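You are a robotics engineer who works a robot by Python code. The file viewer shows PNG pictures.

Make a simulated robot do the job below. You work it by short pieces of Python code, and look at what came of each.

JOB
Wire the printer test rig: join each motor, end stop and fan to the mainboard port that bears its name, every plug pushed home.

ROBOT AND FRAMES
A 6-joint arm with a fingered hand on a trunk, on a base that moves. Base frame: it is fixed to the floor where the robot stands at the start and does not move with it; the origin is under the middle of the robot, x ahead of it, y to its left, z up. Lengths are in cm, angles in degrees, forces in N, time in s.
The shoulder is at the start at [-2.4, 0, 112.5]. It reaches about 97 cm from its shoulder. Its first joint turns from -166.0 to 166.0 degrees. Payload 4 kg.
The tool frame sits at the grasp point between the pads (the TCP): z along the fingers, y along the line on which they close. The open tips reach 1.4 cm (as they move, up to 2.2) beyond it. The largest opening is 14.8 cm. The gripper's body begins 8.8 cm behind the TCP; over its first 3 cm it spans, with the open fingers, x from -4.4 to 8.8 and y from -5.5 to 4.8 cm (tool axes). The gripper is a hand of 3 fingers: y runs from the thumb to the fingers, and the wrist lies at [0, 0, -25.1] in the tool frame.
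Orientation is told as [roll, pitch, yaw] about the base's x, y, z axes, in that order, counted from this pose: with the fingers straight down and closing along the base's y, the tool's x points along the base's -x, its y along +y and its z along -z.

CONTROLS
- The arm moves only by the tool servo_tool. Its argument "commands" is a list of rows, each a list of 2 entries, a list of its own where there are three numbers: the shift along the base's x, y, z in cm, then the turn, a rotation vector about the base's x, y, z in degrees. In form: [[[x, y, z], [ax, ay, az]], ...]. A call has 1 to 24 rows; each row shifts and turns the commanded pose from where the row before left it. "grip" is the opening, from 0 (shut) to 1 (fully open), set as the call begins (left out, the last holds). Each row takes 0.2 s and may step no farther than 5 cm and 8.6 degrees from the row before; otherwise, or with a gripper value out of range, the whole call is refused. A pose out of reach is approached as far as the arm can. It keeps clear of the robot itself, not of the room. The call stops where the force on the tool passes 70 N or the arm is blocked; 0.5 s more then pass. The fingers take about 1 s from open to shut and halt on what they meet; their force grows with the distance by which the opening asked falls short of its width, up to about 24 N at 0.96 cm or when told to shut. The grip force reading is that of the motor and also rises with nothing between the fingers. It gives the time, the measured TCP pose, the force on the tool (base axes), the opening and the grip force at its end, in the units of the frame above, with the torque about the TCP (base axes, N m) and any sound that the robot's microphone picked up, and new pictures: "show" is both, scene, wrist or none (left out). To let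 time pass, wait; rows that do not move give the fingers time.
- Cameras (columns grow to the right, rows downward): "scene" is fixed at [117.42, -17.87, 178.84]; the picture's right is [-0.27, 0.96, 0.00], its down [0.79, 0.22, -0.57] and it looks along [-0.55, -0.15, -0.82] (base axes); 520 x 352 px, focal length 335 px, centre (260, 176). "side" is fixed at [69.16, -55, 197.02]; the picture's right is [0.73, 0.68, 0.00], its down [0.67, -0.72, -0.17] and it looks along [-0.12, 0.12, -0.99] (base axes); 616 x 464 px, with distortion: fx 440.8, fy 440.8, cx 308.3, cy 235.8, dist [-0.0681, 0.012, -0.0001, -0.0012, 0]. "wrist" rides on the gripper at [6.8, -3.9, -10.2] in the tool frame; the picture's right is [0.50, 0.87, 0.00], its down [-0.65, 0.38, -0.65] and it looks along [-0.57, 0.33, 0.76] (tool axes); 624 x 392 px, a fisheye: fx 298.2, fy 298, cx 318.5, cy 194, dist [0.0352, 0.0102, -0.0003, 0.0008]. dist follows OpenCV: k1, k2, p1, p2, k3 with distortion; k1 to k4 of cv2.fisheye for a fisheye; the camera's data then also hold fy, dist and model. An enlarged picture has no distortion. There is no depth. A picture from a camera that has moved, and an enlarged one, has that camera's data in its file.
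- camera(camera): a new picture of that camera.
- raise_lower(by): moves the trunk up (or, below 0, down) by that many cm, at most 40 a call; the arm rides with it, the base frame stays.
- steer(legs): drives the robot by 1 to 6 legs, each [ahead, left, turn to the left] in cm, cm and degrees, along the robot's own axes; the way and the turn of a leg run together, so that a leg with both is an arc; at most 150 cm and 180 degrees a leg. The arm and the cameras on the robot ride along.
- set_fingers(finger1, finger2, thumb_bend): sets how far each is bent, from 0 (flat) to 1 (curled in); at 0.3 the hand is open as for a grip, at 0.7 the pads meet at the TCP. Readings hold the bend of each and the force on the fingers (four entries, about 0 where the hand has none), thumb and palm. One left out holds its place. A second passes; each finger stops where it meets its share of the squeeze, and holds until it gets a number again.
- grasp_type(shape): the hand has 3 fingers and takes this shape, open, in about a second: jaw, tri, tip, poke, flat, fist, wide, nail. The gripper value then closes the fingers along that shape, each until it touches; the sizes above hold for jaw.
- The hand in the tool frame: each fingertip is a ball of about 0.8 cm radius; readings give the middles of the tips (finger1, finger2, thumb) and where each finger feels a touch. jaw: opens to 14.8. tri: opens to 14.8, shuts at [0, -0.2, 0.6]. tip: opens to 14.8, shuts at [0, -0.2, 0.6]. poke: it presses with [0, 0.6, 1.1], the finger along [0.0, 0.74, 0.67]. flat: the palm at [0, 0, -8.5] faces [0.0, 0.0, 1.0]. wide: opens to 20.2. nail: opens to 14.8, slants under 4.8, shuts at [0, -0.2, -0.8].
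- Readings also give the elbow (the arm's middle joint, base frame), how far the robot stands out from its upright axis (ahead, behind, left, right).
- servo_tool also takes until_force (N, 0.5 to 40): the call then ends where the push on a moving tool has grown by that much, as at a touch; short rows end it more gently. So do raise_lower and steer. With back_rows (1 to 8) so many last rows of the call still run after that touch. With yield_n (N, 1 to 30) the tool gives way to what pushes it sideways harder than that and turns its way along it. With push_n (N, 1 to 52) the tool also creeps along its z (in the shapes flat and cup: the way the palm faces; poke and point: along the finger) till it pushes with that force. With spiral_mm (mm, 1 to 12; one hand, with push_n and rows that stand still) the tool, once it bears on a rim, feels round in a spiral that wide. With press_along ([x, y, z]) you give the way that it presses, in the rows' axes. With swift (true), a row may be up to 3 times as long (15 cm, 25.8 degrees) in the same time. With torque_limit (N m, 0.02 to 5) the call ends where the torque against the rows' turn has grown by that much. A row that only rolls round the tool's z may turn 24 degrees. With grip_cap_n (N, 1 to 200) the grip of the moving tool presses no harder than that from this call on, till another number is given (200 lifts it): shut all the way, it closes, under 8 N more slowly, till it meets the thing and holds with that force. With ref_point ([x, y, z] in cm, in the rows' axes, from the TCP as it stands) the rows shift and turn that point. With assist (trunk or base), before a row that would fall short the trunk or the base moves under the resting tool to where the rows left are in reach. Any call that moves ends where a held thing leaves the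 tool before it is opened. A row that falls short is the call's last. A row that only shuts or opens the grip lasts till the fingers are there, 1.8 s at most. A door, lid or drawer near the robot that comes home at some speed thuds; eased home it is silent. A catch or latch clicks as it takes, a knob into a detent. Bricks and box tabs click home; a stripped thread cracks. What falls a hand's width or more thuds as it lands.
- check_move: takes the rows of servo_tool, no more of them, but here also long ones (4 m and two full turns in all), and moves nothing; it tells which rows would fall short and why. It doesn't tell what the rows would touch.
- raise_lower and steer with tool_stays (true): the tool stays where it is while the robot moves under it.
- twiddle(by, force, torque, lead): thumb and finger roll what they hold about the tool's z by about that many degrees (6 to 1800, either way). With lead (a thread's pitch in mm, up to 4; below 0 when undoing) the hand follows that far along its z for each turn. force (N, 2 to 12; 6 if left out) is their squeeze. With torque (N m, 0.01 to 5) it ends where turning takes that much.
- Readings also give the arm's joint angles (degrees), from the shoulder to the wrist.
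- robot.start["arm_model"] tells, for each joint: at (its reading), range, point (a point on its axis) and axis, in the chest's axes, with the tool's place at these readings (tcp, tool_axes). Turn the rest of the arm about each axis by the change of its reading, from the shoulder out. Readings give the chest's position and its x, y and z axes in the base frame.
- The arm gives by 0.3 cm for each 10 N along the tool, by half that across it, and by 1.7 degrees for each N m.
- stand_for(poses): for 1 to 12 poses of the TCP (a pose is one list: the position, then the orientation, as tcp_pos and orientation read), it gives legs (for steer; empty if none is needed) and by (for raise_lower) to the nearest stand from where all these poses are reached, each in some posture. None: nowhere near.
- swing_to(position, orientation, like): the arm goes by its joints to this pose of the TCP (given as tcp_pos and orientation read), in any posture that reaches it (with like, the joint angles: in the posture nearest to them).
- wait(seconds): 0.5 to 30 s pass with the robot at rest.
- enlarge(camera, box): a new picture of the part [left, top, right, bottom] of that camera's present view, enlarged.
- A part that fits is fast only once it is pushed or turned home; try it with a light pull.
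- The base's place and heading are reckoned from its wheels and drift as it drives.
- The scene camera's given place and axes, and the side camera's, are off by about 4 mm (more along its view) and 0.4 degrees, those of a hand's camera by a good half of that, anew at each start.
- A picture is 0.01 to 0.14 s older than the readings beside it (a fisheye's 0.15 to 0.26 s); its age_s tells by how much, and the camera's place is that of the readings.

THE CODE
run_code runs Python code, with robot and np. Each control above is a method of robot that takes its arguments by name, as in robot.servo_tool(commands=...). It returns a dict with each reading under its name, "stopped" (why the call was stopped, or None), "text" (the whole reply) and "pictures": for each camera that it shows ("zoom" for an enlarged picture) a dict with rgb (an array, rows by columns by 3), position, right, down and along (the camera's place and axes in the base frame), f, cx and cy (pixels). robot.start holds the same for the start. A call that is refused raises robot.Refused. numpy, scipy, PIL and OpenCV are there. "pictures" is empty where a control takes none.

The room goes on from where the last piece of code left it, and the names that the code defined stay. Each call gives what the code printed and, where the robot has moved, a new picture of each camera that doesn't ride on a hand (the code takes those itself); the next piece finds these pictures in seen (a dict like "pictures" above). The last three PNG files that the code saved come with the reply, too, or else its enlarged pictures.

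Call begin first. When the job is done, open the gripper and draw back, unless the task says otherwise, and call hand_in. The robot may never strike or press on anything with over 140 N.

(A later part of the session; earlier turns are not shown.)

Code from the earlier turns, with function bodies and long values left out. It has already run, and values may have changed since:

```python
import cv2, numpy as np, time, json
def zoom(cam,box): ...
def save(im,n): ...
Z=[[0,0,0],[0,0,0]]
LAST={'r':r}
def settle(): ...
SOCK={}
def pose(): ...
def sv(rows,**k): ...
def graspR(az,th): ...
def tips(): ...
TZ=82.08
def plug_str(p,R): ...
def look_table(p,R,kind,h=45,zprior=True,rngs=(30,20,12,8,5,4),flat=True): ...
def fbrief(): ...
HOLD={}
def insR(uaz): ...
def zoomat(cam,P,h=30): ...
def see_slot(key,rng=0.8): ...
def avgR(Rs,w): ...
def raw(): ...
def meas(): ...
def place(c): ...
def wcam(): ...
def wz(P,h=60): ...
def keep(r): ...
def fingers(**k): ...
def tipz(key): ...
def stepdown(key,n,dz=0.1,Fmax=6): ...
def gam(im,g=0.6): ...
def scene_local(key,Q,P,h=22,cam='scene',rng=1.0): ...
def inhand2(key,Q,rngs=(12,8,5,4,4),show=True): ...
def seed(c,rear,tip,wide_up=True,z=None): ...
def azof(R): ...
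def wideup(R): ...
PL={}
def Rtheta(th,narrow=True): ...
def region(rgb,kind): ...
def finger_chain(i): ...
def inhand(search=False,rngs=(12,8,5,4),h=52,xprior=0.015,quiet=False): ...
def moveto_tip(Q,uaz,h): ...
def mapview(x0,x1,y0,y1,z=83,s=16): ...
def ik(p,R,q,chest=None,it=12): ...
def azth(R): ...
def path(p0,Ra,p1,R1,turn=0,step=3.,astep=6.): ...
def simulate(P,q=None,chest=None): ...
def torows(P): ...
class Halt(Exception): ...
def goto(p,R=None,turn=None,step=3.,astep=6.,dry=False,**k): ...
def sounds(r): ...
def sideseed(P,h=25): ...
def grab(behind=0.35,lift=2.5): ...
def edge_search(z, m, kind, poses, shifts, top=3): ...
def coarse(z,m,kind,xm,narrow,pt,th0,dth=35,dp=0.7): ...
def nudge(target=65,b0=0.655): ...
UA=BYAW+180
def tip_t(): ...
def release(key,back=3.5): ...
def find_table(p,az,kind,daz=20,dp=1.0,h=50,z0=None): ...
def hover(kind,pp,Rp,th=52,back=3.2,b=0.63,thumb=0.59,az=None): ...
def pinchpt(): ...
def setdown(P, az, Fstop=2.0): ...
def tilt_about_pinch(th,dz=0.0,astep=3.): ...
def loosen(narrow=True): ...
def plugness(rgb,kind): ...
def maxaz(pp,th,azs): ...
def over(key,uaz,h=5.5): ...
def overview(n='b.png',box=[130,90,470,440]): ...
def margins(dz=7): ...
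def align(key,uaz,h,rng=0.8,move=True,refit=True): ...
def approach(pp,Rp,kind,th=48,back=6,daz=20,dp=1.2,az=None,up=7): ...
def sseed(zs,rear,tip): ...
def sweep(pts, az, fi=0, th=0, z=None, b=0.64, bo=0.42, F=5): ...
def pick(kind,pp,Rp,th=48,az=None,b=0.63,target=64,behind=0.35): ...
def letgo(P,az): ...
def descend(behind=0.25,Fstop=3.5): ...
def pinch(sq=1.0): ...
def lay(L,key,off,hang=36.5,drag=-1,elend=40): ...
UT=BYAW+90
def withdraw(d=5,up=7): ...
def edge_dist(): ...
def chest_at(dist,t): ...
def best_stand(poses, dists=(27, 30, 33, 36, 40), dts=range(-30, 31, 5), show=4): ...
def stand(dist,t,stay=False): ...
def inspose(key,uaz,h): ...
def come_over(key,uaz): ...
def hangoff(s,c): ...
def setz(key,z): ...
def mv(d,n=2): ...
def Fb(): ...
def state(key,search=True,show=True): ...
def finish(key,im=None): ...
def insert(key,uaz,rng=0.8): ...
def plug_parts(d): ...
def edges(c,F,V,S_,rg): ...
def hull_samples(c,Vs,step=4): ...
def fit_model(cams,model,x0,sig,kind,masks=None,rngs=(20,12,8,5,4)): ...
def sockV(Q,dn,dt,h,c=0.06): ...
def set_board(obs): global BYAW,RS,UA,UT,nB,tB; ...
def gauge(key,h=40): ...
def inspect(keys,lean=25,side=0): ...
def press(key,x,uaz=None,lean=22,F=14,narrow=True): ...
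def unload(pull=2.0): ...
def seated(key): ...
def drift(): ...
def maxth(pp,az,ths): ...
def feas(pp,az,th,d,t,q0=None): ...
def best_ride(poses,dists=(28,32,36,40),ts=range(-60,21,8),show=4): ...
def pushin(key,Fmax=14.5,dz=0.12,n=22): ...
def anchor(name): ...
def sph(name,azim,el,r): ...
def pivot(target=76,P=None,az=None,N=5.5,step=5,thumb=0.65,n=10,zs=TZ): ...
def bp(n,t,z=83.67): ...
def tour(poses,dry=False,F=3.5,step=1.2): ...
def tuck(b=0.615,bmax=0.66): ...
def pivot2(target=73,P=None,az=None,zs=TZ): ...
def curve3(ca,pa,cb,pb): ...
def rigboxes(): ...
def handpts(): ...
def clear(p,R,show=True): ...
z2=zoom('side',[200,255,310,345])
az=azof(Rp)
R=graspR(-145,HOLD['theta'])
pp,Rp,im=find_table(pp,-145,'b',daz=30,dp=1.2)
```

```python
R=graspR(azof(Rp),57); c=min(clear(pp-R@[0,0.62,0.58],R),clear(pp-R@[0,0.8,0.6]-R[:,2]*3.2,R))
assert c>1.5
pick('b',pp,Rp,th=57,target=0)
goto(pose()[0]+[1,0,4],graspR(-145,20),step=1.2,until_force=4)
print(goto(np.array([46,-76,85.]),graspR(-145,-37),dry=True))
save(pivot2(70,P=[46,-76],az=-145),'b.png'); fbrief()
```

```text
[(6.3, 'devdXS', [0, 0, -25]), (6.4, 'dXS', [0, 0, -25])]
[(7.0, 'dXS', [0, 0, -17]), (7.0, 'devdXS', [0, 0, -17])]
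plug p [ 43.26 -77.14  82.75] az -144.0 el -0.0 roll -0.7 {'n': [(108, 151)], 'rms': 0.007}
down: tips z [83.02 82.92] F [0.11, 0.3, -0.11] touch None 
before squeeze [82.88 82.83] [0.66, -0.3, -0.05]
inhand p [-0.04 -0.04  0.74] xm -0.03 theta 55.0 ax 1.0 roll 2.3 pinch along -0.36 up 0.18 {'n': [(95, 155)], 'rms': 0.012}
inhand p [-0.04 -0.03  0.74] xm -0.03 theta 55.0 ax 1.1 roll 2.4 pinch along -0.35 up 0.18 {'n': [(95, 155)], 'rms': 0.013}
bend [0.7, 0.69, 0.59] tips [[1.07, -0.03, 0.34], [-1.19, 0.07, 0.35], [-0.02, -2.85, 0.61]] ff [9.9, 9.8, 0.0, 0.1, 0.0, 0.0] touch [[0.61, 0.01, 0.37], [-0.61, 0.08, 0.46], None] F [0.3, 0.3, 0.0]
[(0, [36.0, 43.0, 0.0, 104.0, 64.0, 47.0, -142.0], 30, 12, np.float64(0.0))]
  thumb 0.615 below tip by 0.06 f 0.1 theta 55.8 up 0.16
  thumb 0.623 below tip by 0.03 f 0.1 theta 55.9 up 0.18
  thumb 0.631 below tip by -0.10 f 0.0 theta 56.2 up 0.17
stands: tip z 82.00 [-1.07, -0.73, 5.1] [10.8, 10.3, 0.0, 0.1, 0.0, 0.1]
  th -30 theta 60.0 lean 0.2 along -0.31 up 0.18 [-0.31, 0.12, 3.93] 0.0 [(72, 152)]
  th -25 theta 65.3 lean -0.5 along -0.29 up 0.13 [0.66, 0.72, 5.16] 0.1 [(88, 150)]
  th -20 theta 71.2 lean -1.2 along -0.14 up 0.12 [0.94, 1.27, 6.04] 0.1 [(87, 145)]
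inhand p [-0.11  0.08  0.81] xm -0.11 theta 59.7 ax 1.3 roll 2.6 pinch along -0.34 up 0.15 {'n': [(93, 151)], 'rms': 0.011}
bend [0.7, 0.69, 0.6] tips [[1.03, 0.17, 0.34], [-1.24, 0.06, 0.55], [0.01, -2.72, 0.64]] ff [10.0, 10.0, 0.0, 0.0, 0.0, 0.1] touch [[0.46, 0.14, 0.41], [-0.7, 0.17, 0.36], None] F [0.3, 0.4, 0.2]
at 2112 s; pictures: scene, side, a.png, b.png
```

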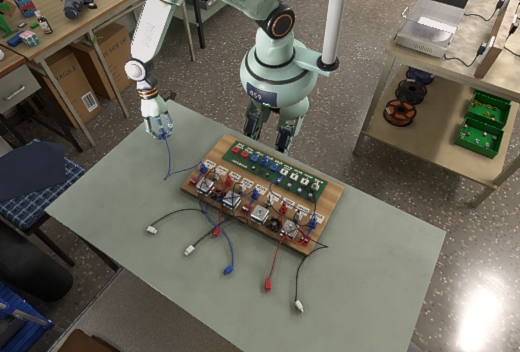

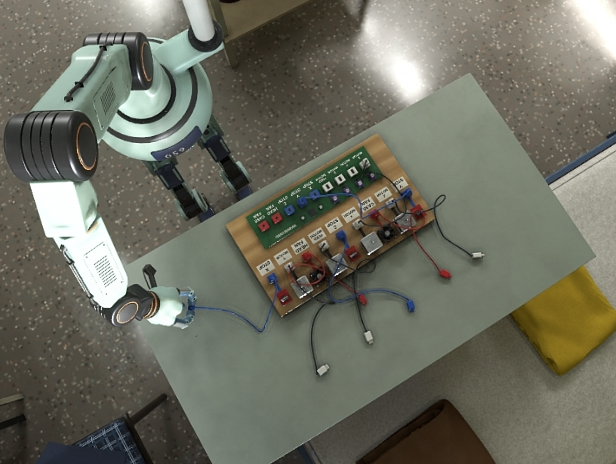

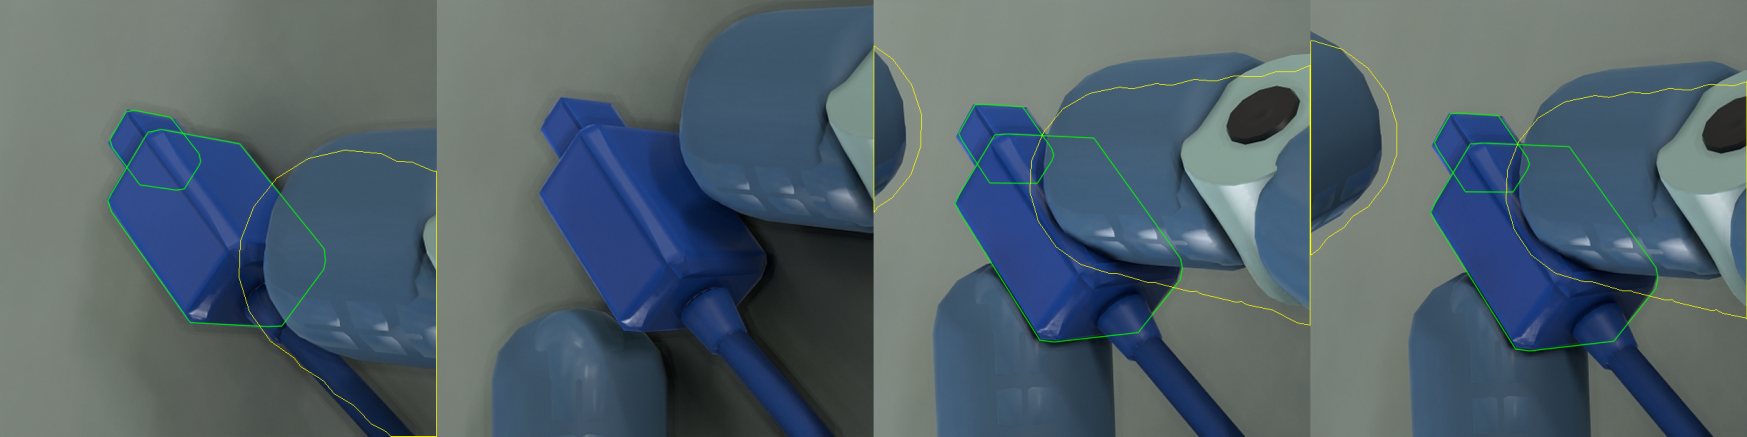

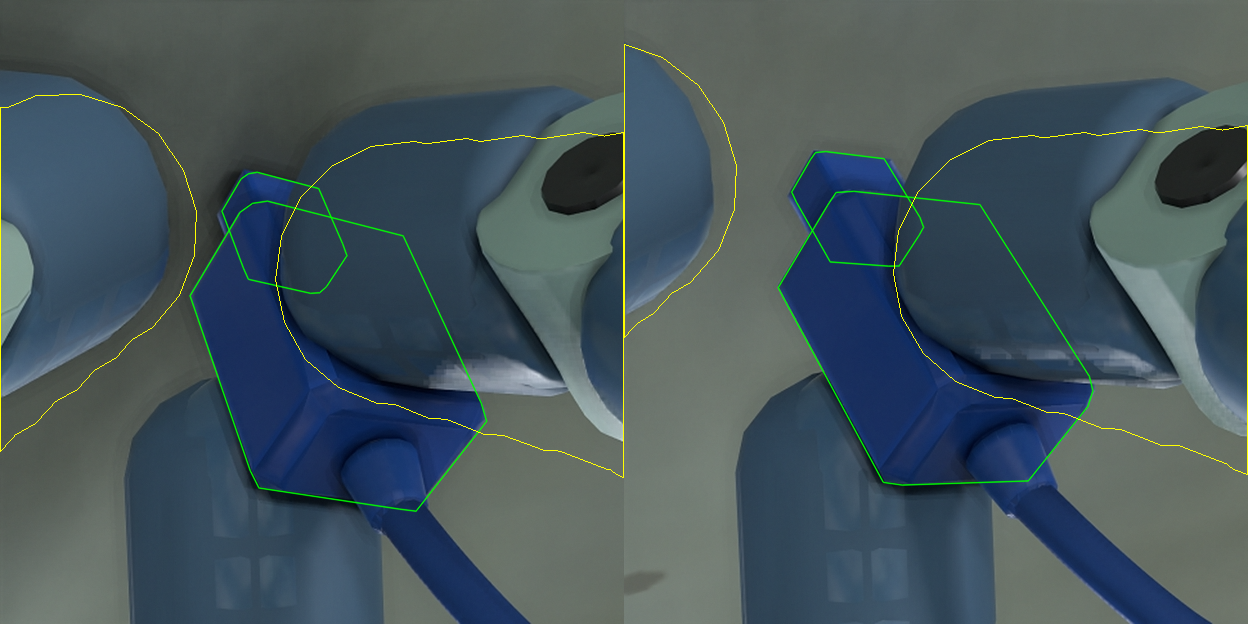

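```python
W=[(sph('XS',-115,40,28),graspR(-155,-25)),(sph('XS',-100,80,30),graspR(-175,-28)),(sph('XS',75,65,30),graspR(UA,-28)),(sph('XS',85,32,30),graspR(UA,-28))]
tour(W,dry=True); tour(W)
come_over('mXS',UA); save(align('mXS',UA,4,rng=1.6),'a.png'); overview(); save(wcam()['rgb'],'c.png')
```

```text
[ 47. -77. 106.] [ 32.  18.   0. 100.  35.  54. -95.] 43 3 0.0
[ 55. -63. 118.] [ 10.   2.   0. 101.  22.  46. -44.] 44 9 0.0
[ 59. -45. 115.] [-22.   4.   0. 104. -20.  40.  33.] 41 12 0.0
[ 58. -32. 104.] [-39.  15.   0. 110. -42.  33.  70.] 37 6 0.0
(np.float64(46.238647830002726), 33, -46.7, 29, 14, [-43.0, 33.0, 0.0, 118.0, -89.0, 26.0, 127.0])
(np.float64(46.19428078875534), 30, -51.7, 32, 11, [-50.0, 35.0, 0.0, 115.0, -81.0, 30.0, 125.0])
(np.float64(46.1549154114179), 33, -51.7, 36, 11, [-47.0, 37.0, 0.0, 111.0, -78.0, 29.0, 119.0])
(np.float64(46.126690442194146), 27, -51.7, 28, 12, [-53.0, 34.0, 0.0, 119.0, -83.0, 31.0, 130.0])
base [1.03, -48.61, -17.2] None
stand [ 33.2 -46.4]
t 2149.5 p [49.85, -33.42, 94.0] o [30.3, -0.9, -109.2] F [-0.4, 0.7, -0.4] T [-0.01, 0.0, 0.0] w 1.43 ff 10.2 q [-43.8, 24.8, 0.0, 117.9, -72.3, 28.2, 109.0]   []
descent ends [-42.97  33.98   0.   117.91 -90.35  26.43 128.43] margin 29 jump 3 err 0.001
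inhand p [-0.1   0.07  0.79] xm -0.10 theta 58.5 ax 0.1 roll 1.7 pinch along -0.32 up 0.14 {'n': [(80, 155)], 'rms': 0.01}
slot [ 50.29 -33.96  85.8 ] 0.92 moved [ 0.15 -0.06] tip-slot n,t,z [-0.22  0.12  5.55] axis [-0.03 -0.01 -1.  ]
at 2151 s; pictures: scene, side, a.png, b.png, c.png
```

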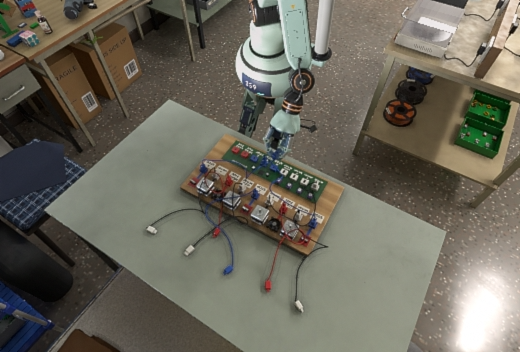

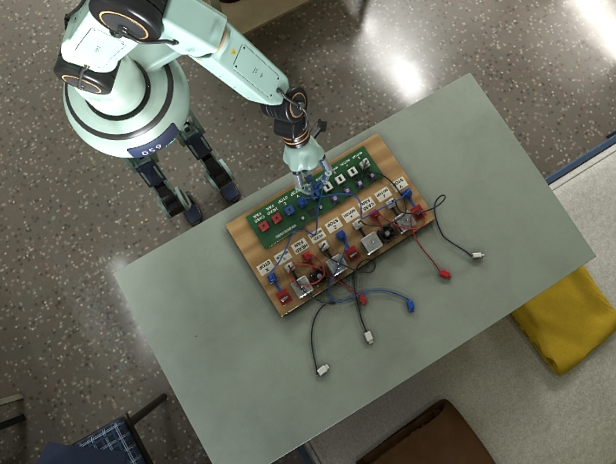

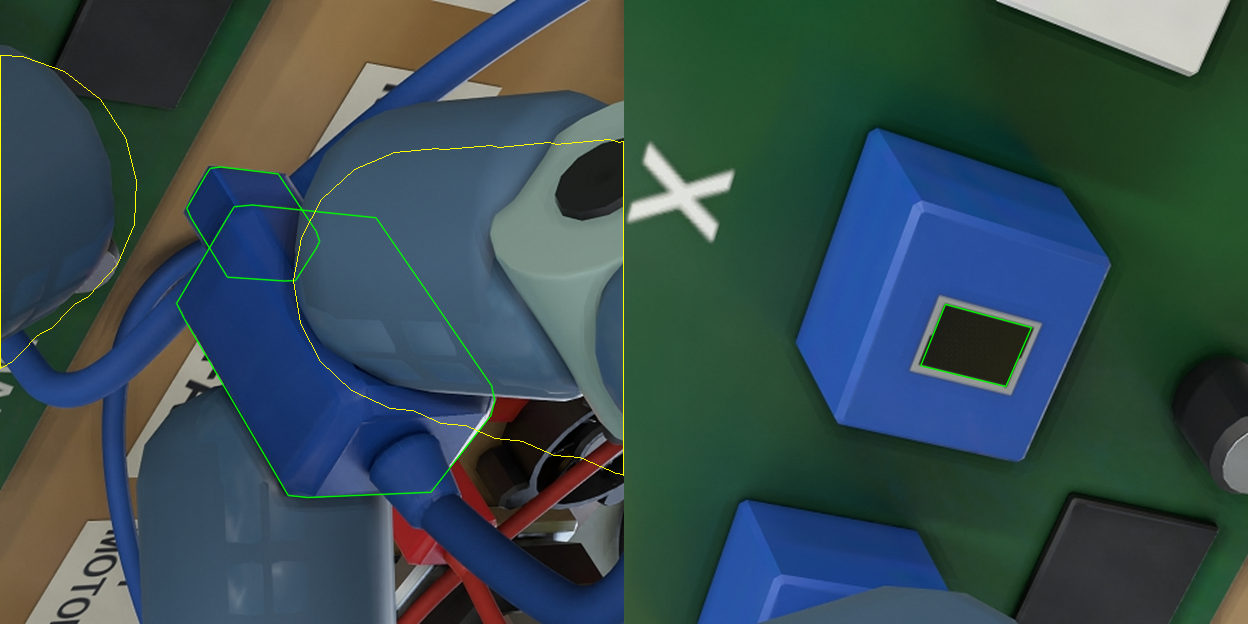

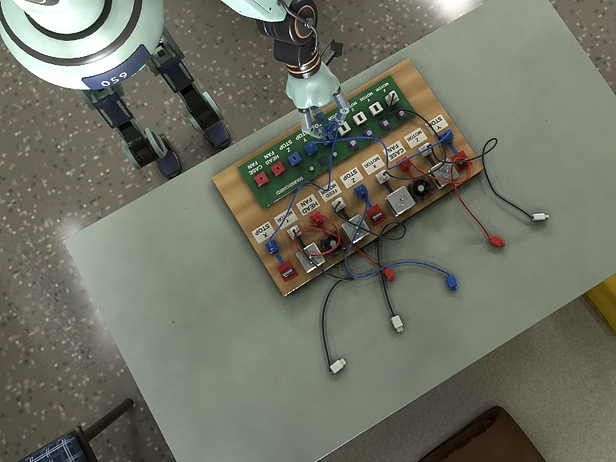

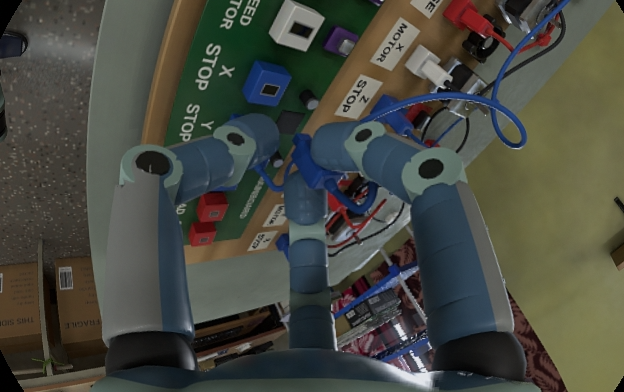

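```python
fingers(thumb_bend=0.607); sv([Z]);sv([Z]);sv([Z])
im1=align('mXS',UA,2.4); im2=align('mXS',UA,0.25); save(np.vstack([im1,im2]),'a.png'); im=state('mXS',search=False)[0]; save(np.hstack([im,gam(wz(SOCK['mXS']+[0,0,1],70)['rgb'],0.8)]),'b.png'); fbrief()
```

```text
inhand p [-0.09  0.07  0.77] xm -0.09 theta 58.5 ax 0.1 roll 1.2 pinch along -0.30 up 0.13 {'n': [(86, 154)], 'rms': 0.009}
slot [ 50.33 -33.9   85.8 ] 0.92 moved [0.05 0.06] tip-slot n,t,z [ 0.03 -0.05  4.04] axis [-0. -0. -1.]
inhand p [-0.1   0.06  0.78] xm -0.10 theta 58.0 ax 0.5 roll 1.6 pinch along -0.31 up 0.14 {'n': [(91, 155)], 'rms': 0.01}
slot [ 50.29 -33.87  85.8 ] 0.9 moved [-0.04  0.03] tip-slot n,t,z [-0.03 -0.02  2.39] axis [-0.    0.01 -1.  ]
  tilt n,t [ 1. -1.] tip [ 0.   -0.03  0.19] pinch along -0.32 up 0.14 F [ 0.33 -0.35  0.29] [(85, 154)]
bend [0.7, 0.69, 0.6] tips [[1.03, 0.17, 0.34], [-1.24, 0.06, 0.55], [0.01, -2.72, 0.64]] ff [10.0, 10.0, 0.1, 0.0, 0.1, 0.0] touch [[0.5, 0.12, 0.4], [-0.78, 0.18, 0.44], None] F [0.4, -0.3, -0.1]
at 2157 s; pictures: scene, side, a.png, b.png
```

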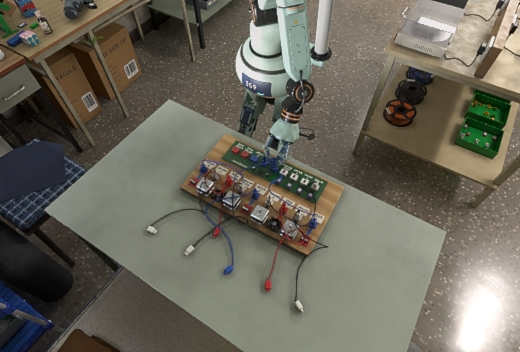

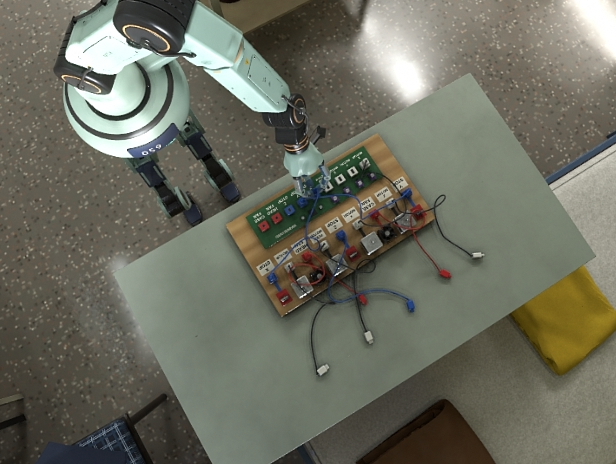

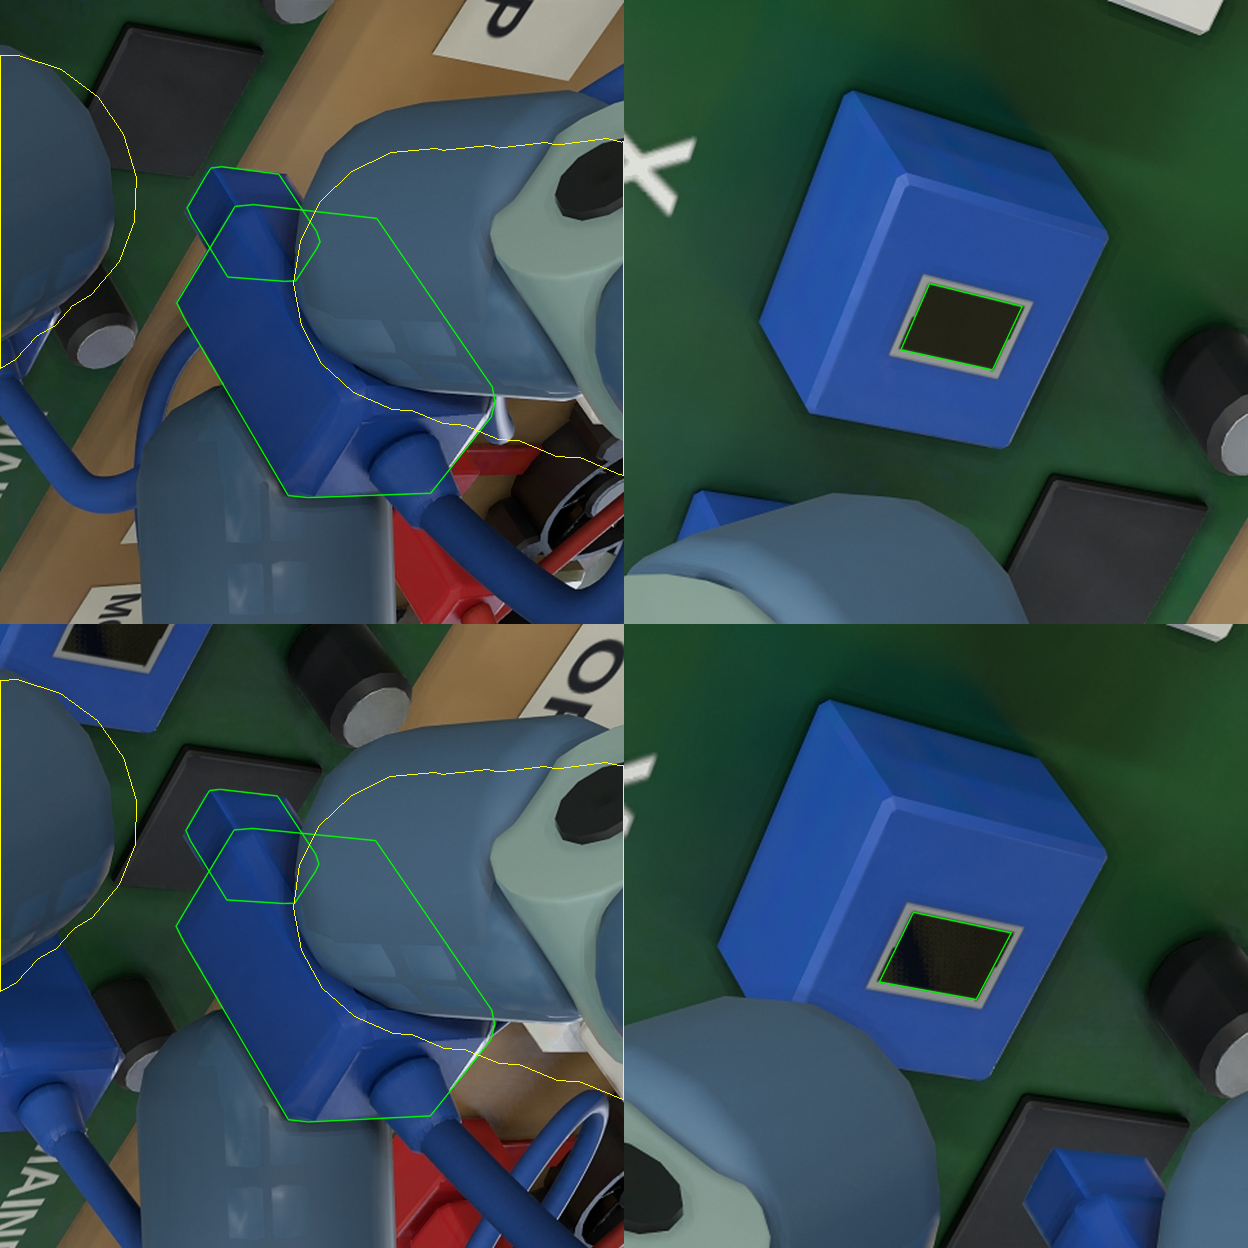

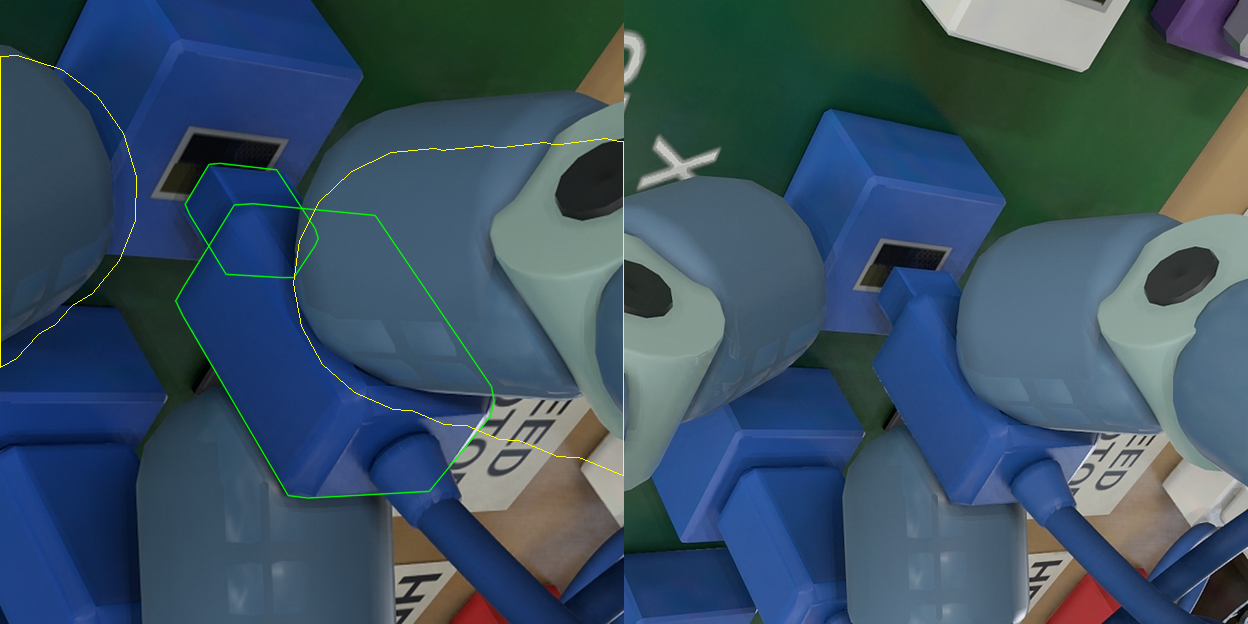

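```python
finish('mXS')
```

```text
0.13:0.1(-0.2,-0.2) -0.02:0.4(-0.5,-0.1) -0.15:0.7(0.1,-0.4) -0.18:1.2(-0.4,0.2) -0.34:3.2(-0.6,-0.8) -0.38:4.8(0.5,-0.2) -0.39:5.2(0.0,-0.3)[-2,1 d-0.33] -0.42:6.7(-0.3,-0.2)[-7,3 d-0.41] -0.40:8.0(-0.1,-0.6)[-5,3 d-0.31] -0.53:8.6(-1.1,-0.8)[-6,5 d-0.45] -0.52:9.4(-1.4,-0.3)[-5,5 d-0.47] -0.75:7.9(-1.7,-0.2)['heard: snap'] -0.80:8.2(-1.4,0.3) -0.82:9.9(-2.3,0.2) -0.87:11.9(-2.7,0.3) -1.02:14.6(-1.8,-0.2)
pull 11.2 6.4 2.7 0.7 0.2 -2.3
mXS gap 0.06 tilt -1.3 1.3 shift [ 0.1  -0.13 -0.09] [(302, 373)] 0.007
seated mXS 12
at 2177 s; pictures: scene, side, a.png
```

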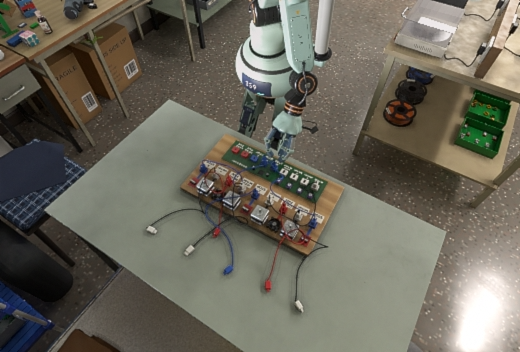

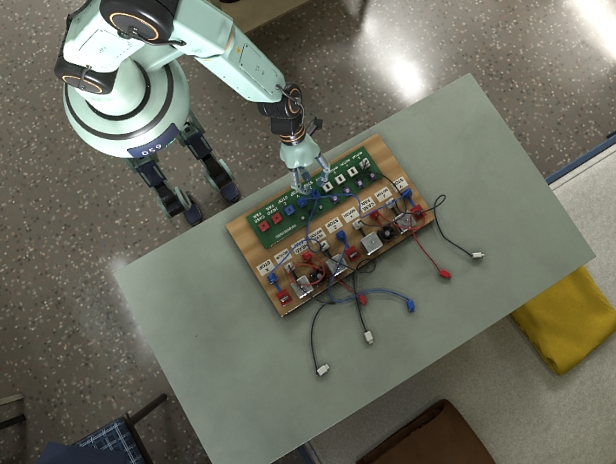

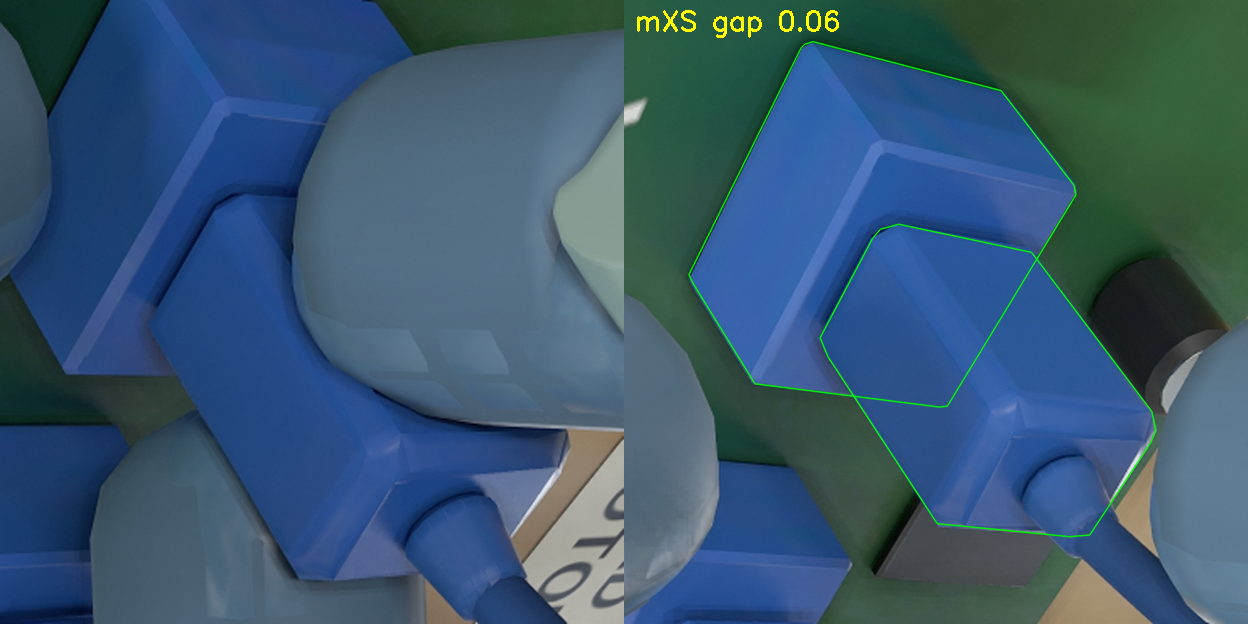

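```python
withdraw(); goto(pose()[0]+[0,-8,12],step=2,until_force=4)
z1=zoom('side',[300,230,450,360]); save(z1['rgb'],'a.png'); zc=zoom('scene',[190,135,345,260]); save(zc['rgb'],'b.png')
pp,Rp=seed(zoom('side',[300,260,430,385]),(468,150),(481,190),wide_up=False,z=83.1); pp=pp+drift(); pp[2]=TZ+0.6; az=azof(Rp); print(plug_str(pp,Rp))
for th in (45,50,55): R=graspR(az,th); print(th,end=' '); clear(pp-R@[0,0.62,0.58],R); clear(pp-R@[0,0.8,0.6]-R[:,2]*3.2,R)
d,t=best_ride([(pp+[-5,0,16],graspR(az,38)),(pp,graspR(az,50)),(pp+[-5,0,16],graspR(az,35))],dists=(28,32),ts=(-54,-46,-38,-30,-22))
```

```text
p [ 87.73 -38.09  82.68] az -30.7 el 0.0 roll -90.0
45 [(4.6, 'motordXM', [0, 3.6, -13.6]), (5.0, 'motordXM', [3.2, 2.2, -13.6])]
[(4.7, 'motordXM', [0, 3.6, -11.2]), (5.1, 'motordXM', [3.2, 2.2, -11.2])]
50 [(3.7, 'motordXM', [0, 3.6, -13.6]), (3.8, 'motordXM', [3.2, 2.2, -13.6])]
[(3.7, 'motordXM', [0, 3.6, -11.2]), (3.8, 'motordXM', [3.2, 2.2, -11.2])]
55 [(2.5, 'motordXM', [0, 0, -17]), (2.7, 'motordXM', [3.2, 2.2, -13.6])]
[(2.6, 'motordXM', [3.2, 2.2, -11.2]), (2.7, 'motordXM', [3.2, 2.2, -13.6])]
(np.float64(43.9), 32, -38, 25, 26, [-27.0, 79.0, 0.0, 31.0, -63.0, 37.0, -97.0], [-26.0, 55.0, 0.0, 47.0, -34.0, 47.0, -124.0])
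(np.float64(43.8), 28, -38, 31, 26, [-28.0, 70.0, 0.0, 53.0, -79.0, 34.0, -77.0], [-27.0, 47.0, 0.0, 62.0, -39.0, 42.0, -115.0])
(np.float64(42.9), 28, -30, 30, 27, [-22.0, 64.0, 0.0, 65.0, -93.0, 28.0, -64.0], [-20.0, 42.0, 0.0, 73.0, -40.0, 34.0, -118.0])
(np.float64(42.9), 32, -30, 31, 27, [-21.0, 70.0, 0.0, 51.0, -78.0, 28.0, -83.0], [-19.0, 49.0, 0.0, 59.0, -34.0, 39.0, -126.0])
at 2189 s; pictures: scene, side, a.png, b.png
```

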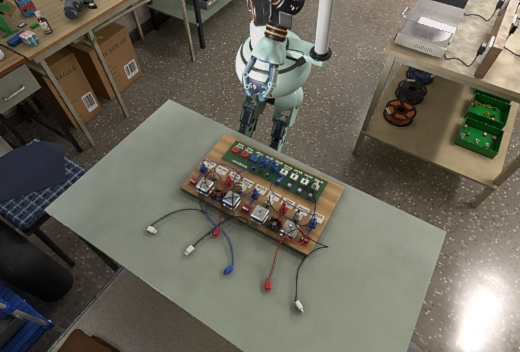

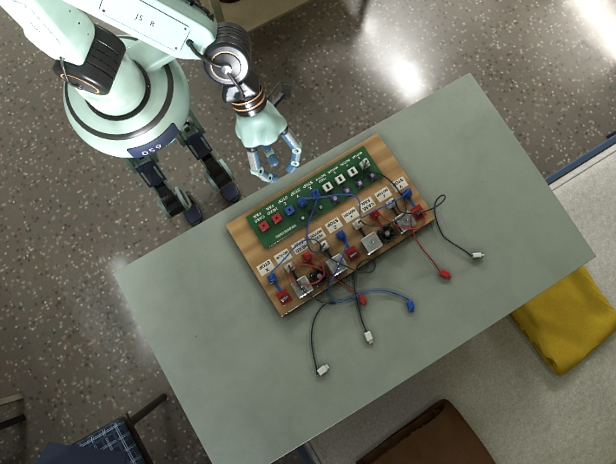

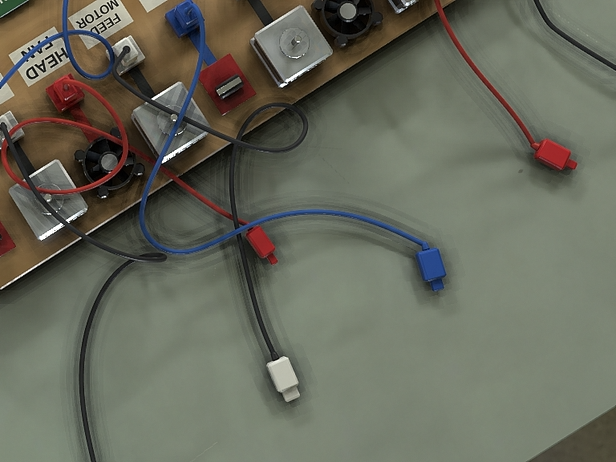

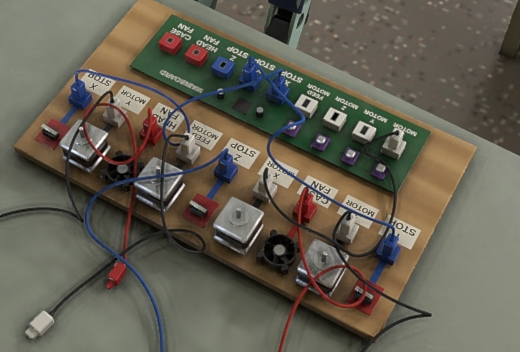

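```python
stand(29,-38)
goto(pp+[-14,0,24],graspR(az-40,15)); goto(pp+[-6,2,16],graspR(az,38))
pp,Rp,im=approach(pp,Rp,'b',th=50,dp=2.0,up=7,back=5); save(im,'a.png'); save(wcam()['rgb'],'b.png')
zz=zoom('scene',[215,180,255,210]); z3=zoom('side',[320,250,360,280]); save(np.hstack([cv2.resize(zz['rgb'],(520,390)),cv2.resize(z3['rgb'],(520,390))]),'c.png')
```

```text
base [7.35, -42.15, -16.9] None
stand [ 28.9 -38.5]
t 2201.3 p [84.41, -36.06, 85.78] o [-49.9, -0.1, 59.2] F [0.1, -0.6, -0.5] T [0.01, 0.0, 0.01] w 3.73 ff 0.1 q [-30.0, 62.5, 0.0, 63.2, -82.4, 34.8, -70.8]   []
found p [ 87.75 -39.58  82.5 ] az -33.3 el -0.6 roll 89.6 {'n': [(157, 168)], 'rms': 0.011}
at 2201 s; pictures: scene, side, a.png, b.png, c.png
```

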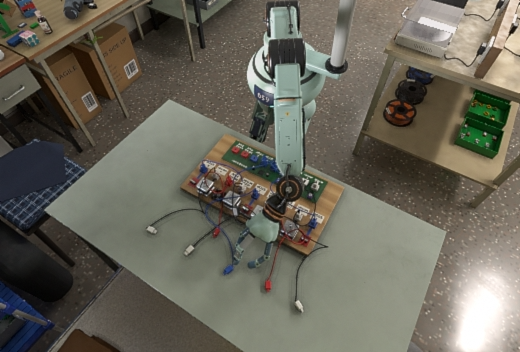

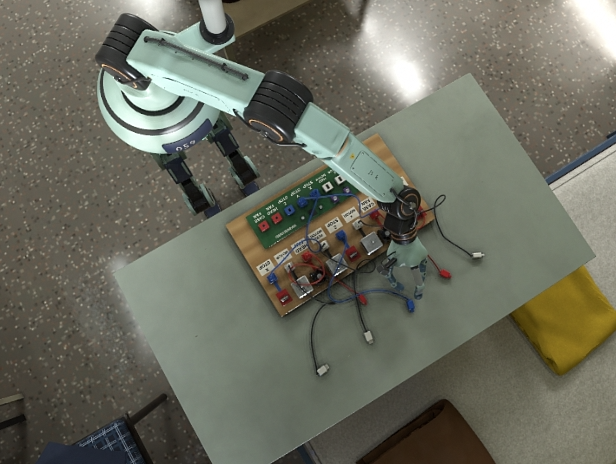

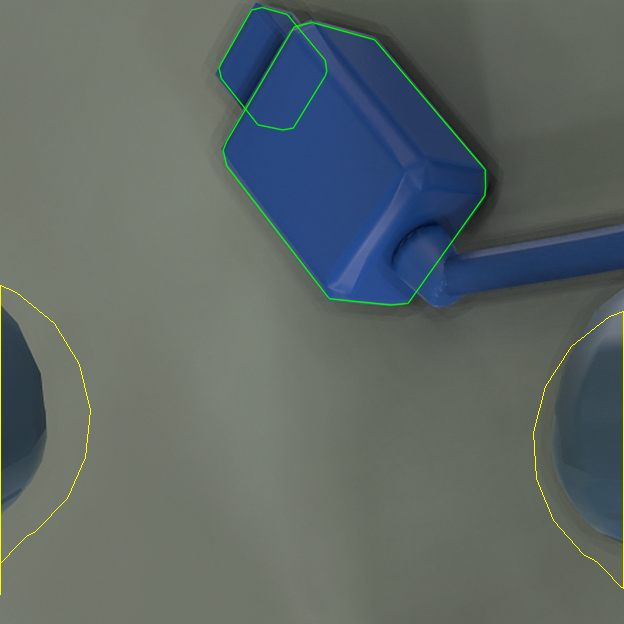

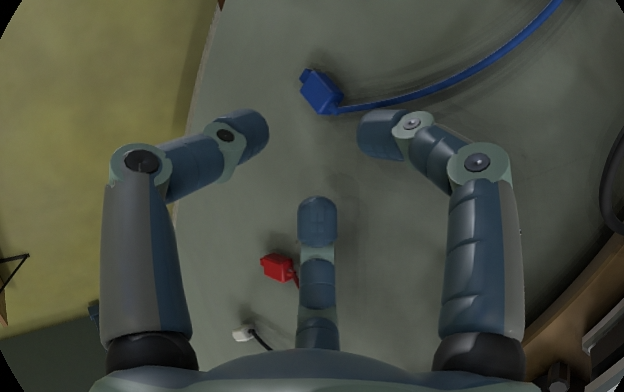

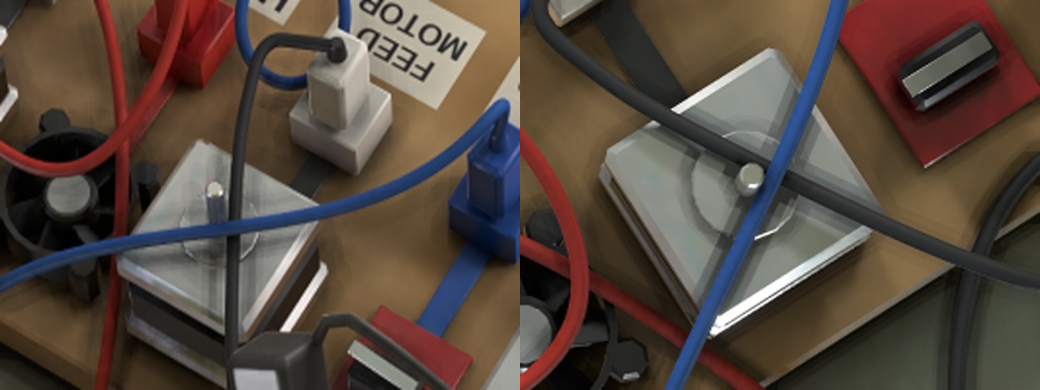

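```python
pick('b',pp,Rp,th=49,target=0)
UM=UT-180
goto(pose()[0]+[-2,0,4],graspR(azth(pose()[1])[0],40),step=1,until_force=4)
P=bp(-8,-28)
W=[(sph('ZS',-12,35,25),graspR(-35,35)),(sph('ZS',-30,70,28),graspR(-50,25)),(sph('ZS',-110,75,30),graspR(-90,0)),(sph('ZS',-120,45,30),graspR(-115,-30)),(np.array([P[0],P[1],93]),graspR(-120,-42))]
tour(W,dry=True)
```

```text
plug p [ 87.72 -39.5   82.43] az -34.0 el 0.8 roll -88.7 {'n': [(128, 165)], 'rms': 0.011}
down: tips z [82.96 82.82] F [-0.3, -0.05, -0.19] touch None 
before squeeze [82.96 82.86] [0.35, 0.23, 0.31]
inhand p [0.02 0.17 1.05] xm 0.03 theta 49.3 ax -0.9 roll 1.6 pinch along -0.43 up 0.38 {'n': [(100, 160)], 'rms': 0.014}
inhand p [0.02 0.17 1.05] xm 0.03 theta 49.3 ax -0.9 roll 1.6 pinch along -0.44 up 0.38 {'n': [(100, 160)], 'rms': 0.014}
bend [0.68, 0.68, 0.59] tips [[1.45, 0.24, 0.47], [-1.24, 0.09, 0.47], [-0.01, -2.91, 0.58]] ff [10.4, 10.3, 0.0, 0.0, 0.1, 0.0] touch [[0.76, 0.17, 0.49], [-0.83, 0.15, 0.47], None] F [-0.1, -0.7, -0.2]
[ 82. -42. 102.] [ -25.   46.    0.   58.  -36.   47. -118.] 53 3 0.0
[ 71. -42. 114.] [ -26.   28.    0.   68.  -27.   66. -113.] 49 3 0.0
[ 60. -45. 117.] [-15.  19.   0.  74.  -2.  80. -92.] 35 4 0.002
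[ 52. -56. 109.] [  16.   14.    0.  100.   35.   67. -115.] 38 5 0.0
[ 47. -62.  93.] [  30.   33.    0.  108.   52.   61. -146.] 26 5 0.0
at 2215 s; pictures: scene, side, a.png
```

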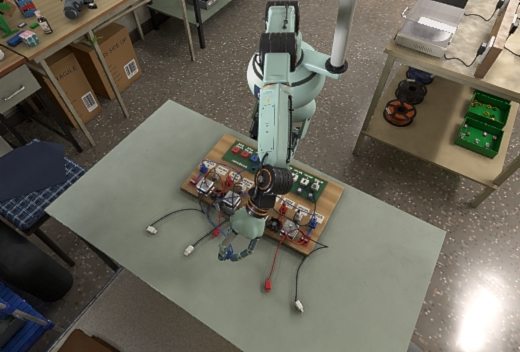

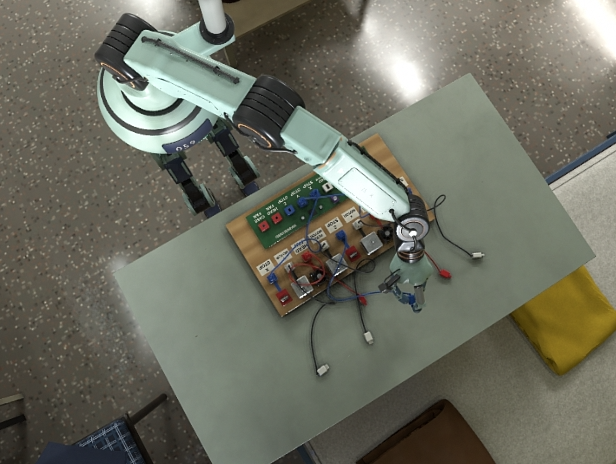

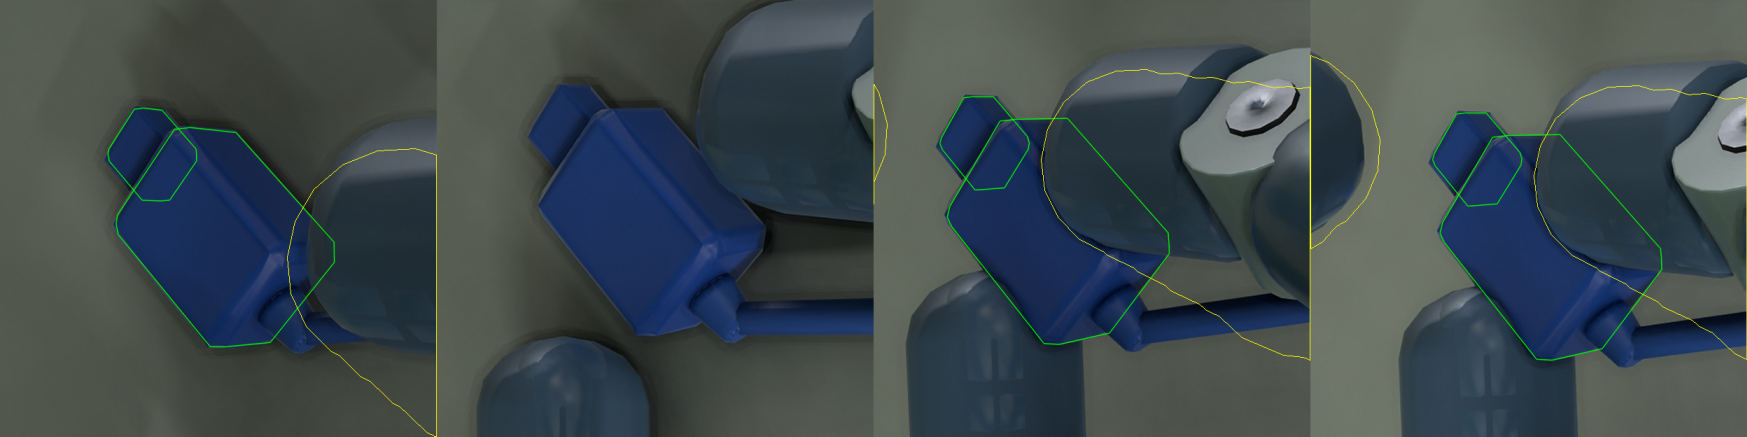

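```python
def pinch(sq=1.0):
    nar=wideup(PL['R']); b0=0.66 if nar else 0.646
    fingers(finger1=b0,finger2=b0)
    if not nar: fingers(finger1=0.664,finger2=0.664)
    r=settle(); log=[]
    lim=PL['p'][2]+(0.02 if nar else -0.15)
    for i in range(9):
        if r['mean force'][2]>(1.5 if nar else 3.0) or tips()[:2,2].mean()<lim: break
        r=mv(np.array([0,0,-0.08])); log.append('%.2f:%.1f'%(tips()[:2,2].mean(),r['mean force'][2]))
    print('before squeeze',tips()[:2,2],r['mean force'],r['finger forces'][:2],' '.join(log))
    p,R=meas(); m0=pinchpt(); fingers(finger1=0.74,finger2=0.74); p,R=meas(); m0=pinchpt()
    pt=R.T@(PL['p']-p); Rt=Rtheta(PL['th'],nar)
    fingers(finger1=sq,finger2=sq); m1=pinchpt()
    pt=pt+m1-m0; pt[0]=m1[0]; HOLD.update(kind=PL['kind'],p=pt,R=Rt)
    if min(LAST['r']['finger forces'][:2])<6: fbrief(); raise Halt('weak pinch')
pp=letgo([87,-39],-28)
pp,Rp,im=find_table(pp,-30,'b',daz=40,dp=1.5); save(im,'b.png'); save(wcam()['rgb'],'c.png')
```

```text
let go from 0.6 cm [0.0, 2.7, 0.0, 0.0, 0.0, 0.0]
found p [ 86.55 -38.43  82.54] az -29.7 el 0.3 roll -86.6 {'n': [(128, 169)], 'rms': 0.012}
at 2224 s; pictures: scene, side, b.png, c.png
```

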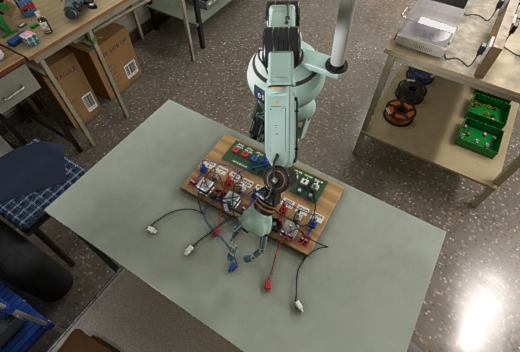

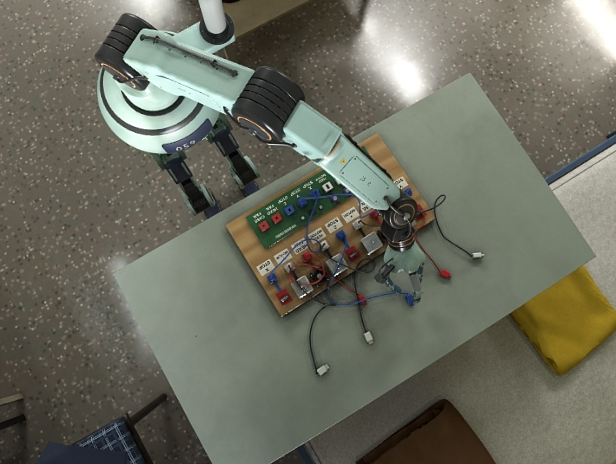

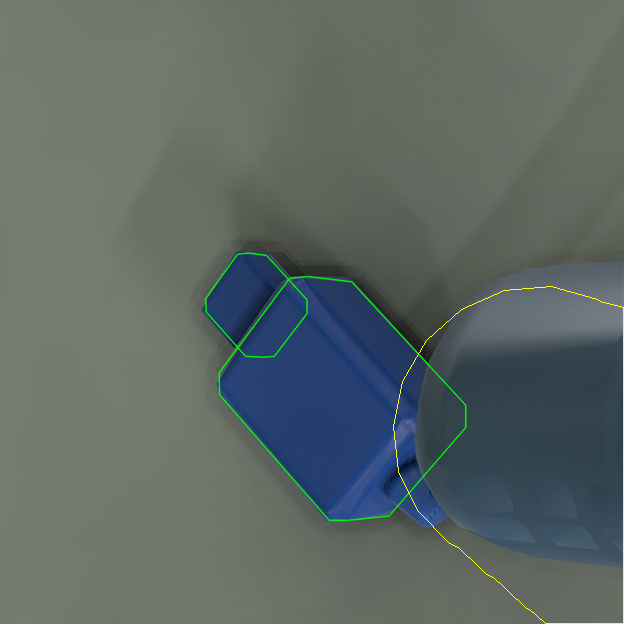

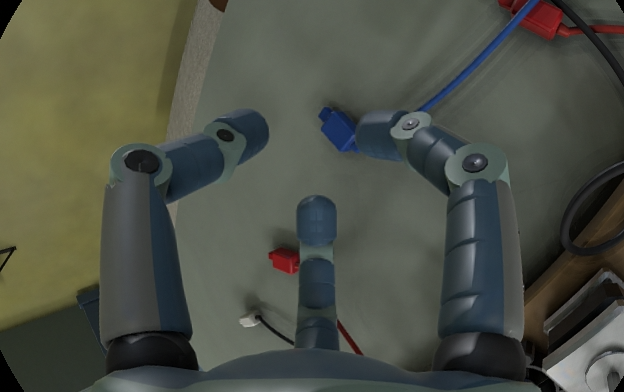

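```python
pick('b',pp,Rp,th=48,target=0,behind=0.2)
```

```text
plug p [ 86.54 -38.39  82.45] az -29.8 el 0.2 roll -89.4 {'n': [(125, 166)], 'rms': 0.011}
down: tips z [82.9  82.92] F [-0.16, 0.1, 0.24] touch None 
before squeeze [82.81 82.86] [0.72, 0.32, 4.49] [4.9, 5.3] 83.25:0.1 83.26:0.3 83.17:1.4 83.15:2.1 82.81:2.7 82.83:4.5
inhand p [0.01 0.09 1.03] xm 0.01 theta 44.8 ax -0.2 roll 1.0 pinch along -0.41 up 0.34 {'n': [(102, 165)], 'rms': 0.013}
inhand p [0.01 0.09 1.02] xm 0.01 theta 44.5 ax 0.1 roll 0.8 pinch along -0.40 up 0.34 {'n': [(103, 166)], 'rms': 0.013}
bend [0.68, 0.68, 0.59] tips [[1.31, 0.09, 0.46], [-1.29, 0.19, 0.53], [-0.02, -2.9, 0.6]] ff [9.8, 9.8, 0.0, 0.1, 0.1, 0.0] touch [[0.8, 0.04, 0.59], [-0.78, 0.16, 0.49], None] F [-0.9, -0.3, -0.1]
at 2240 s; pictures: scene, side, a.png
```

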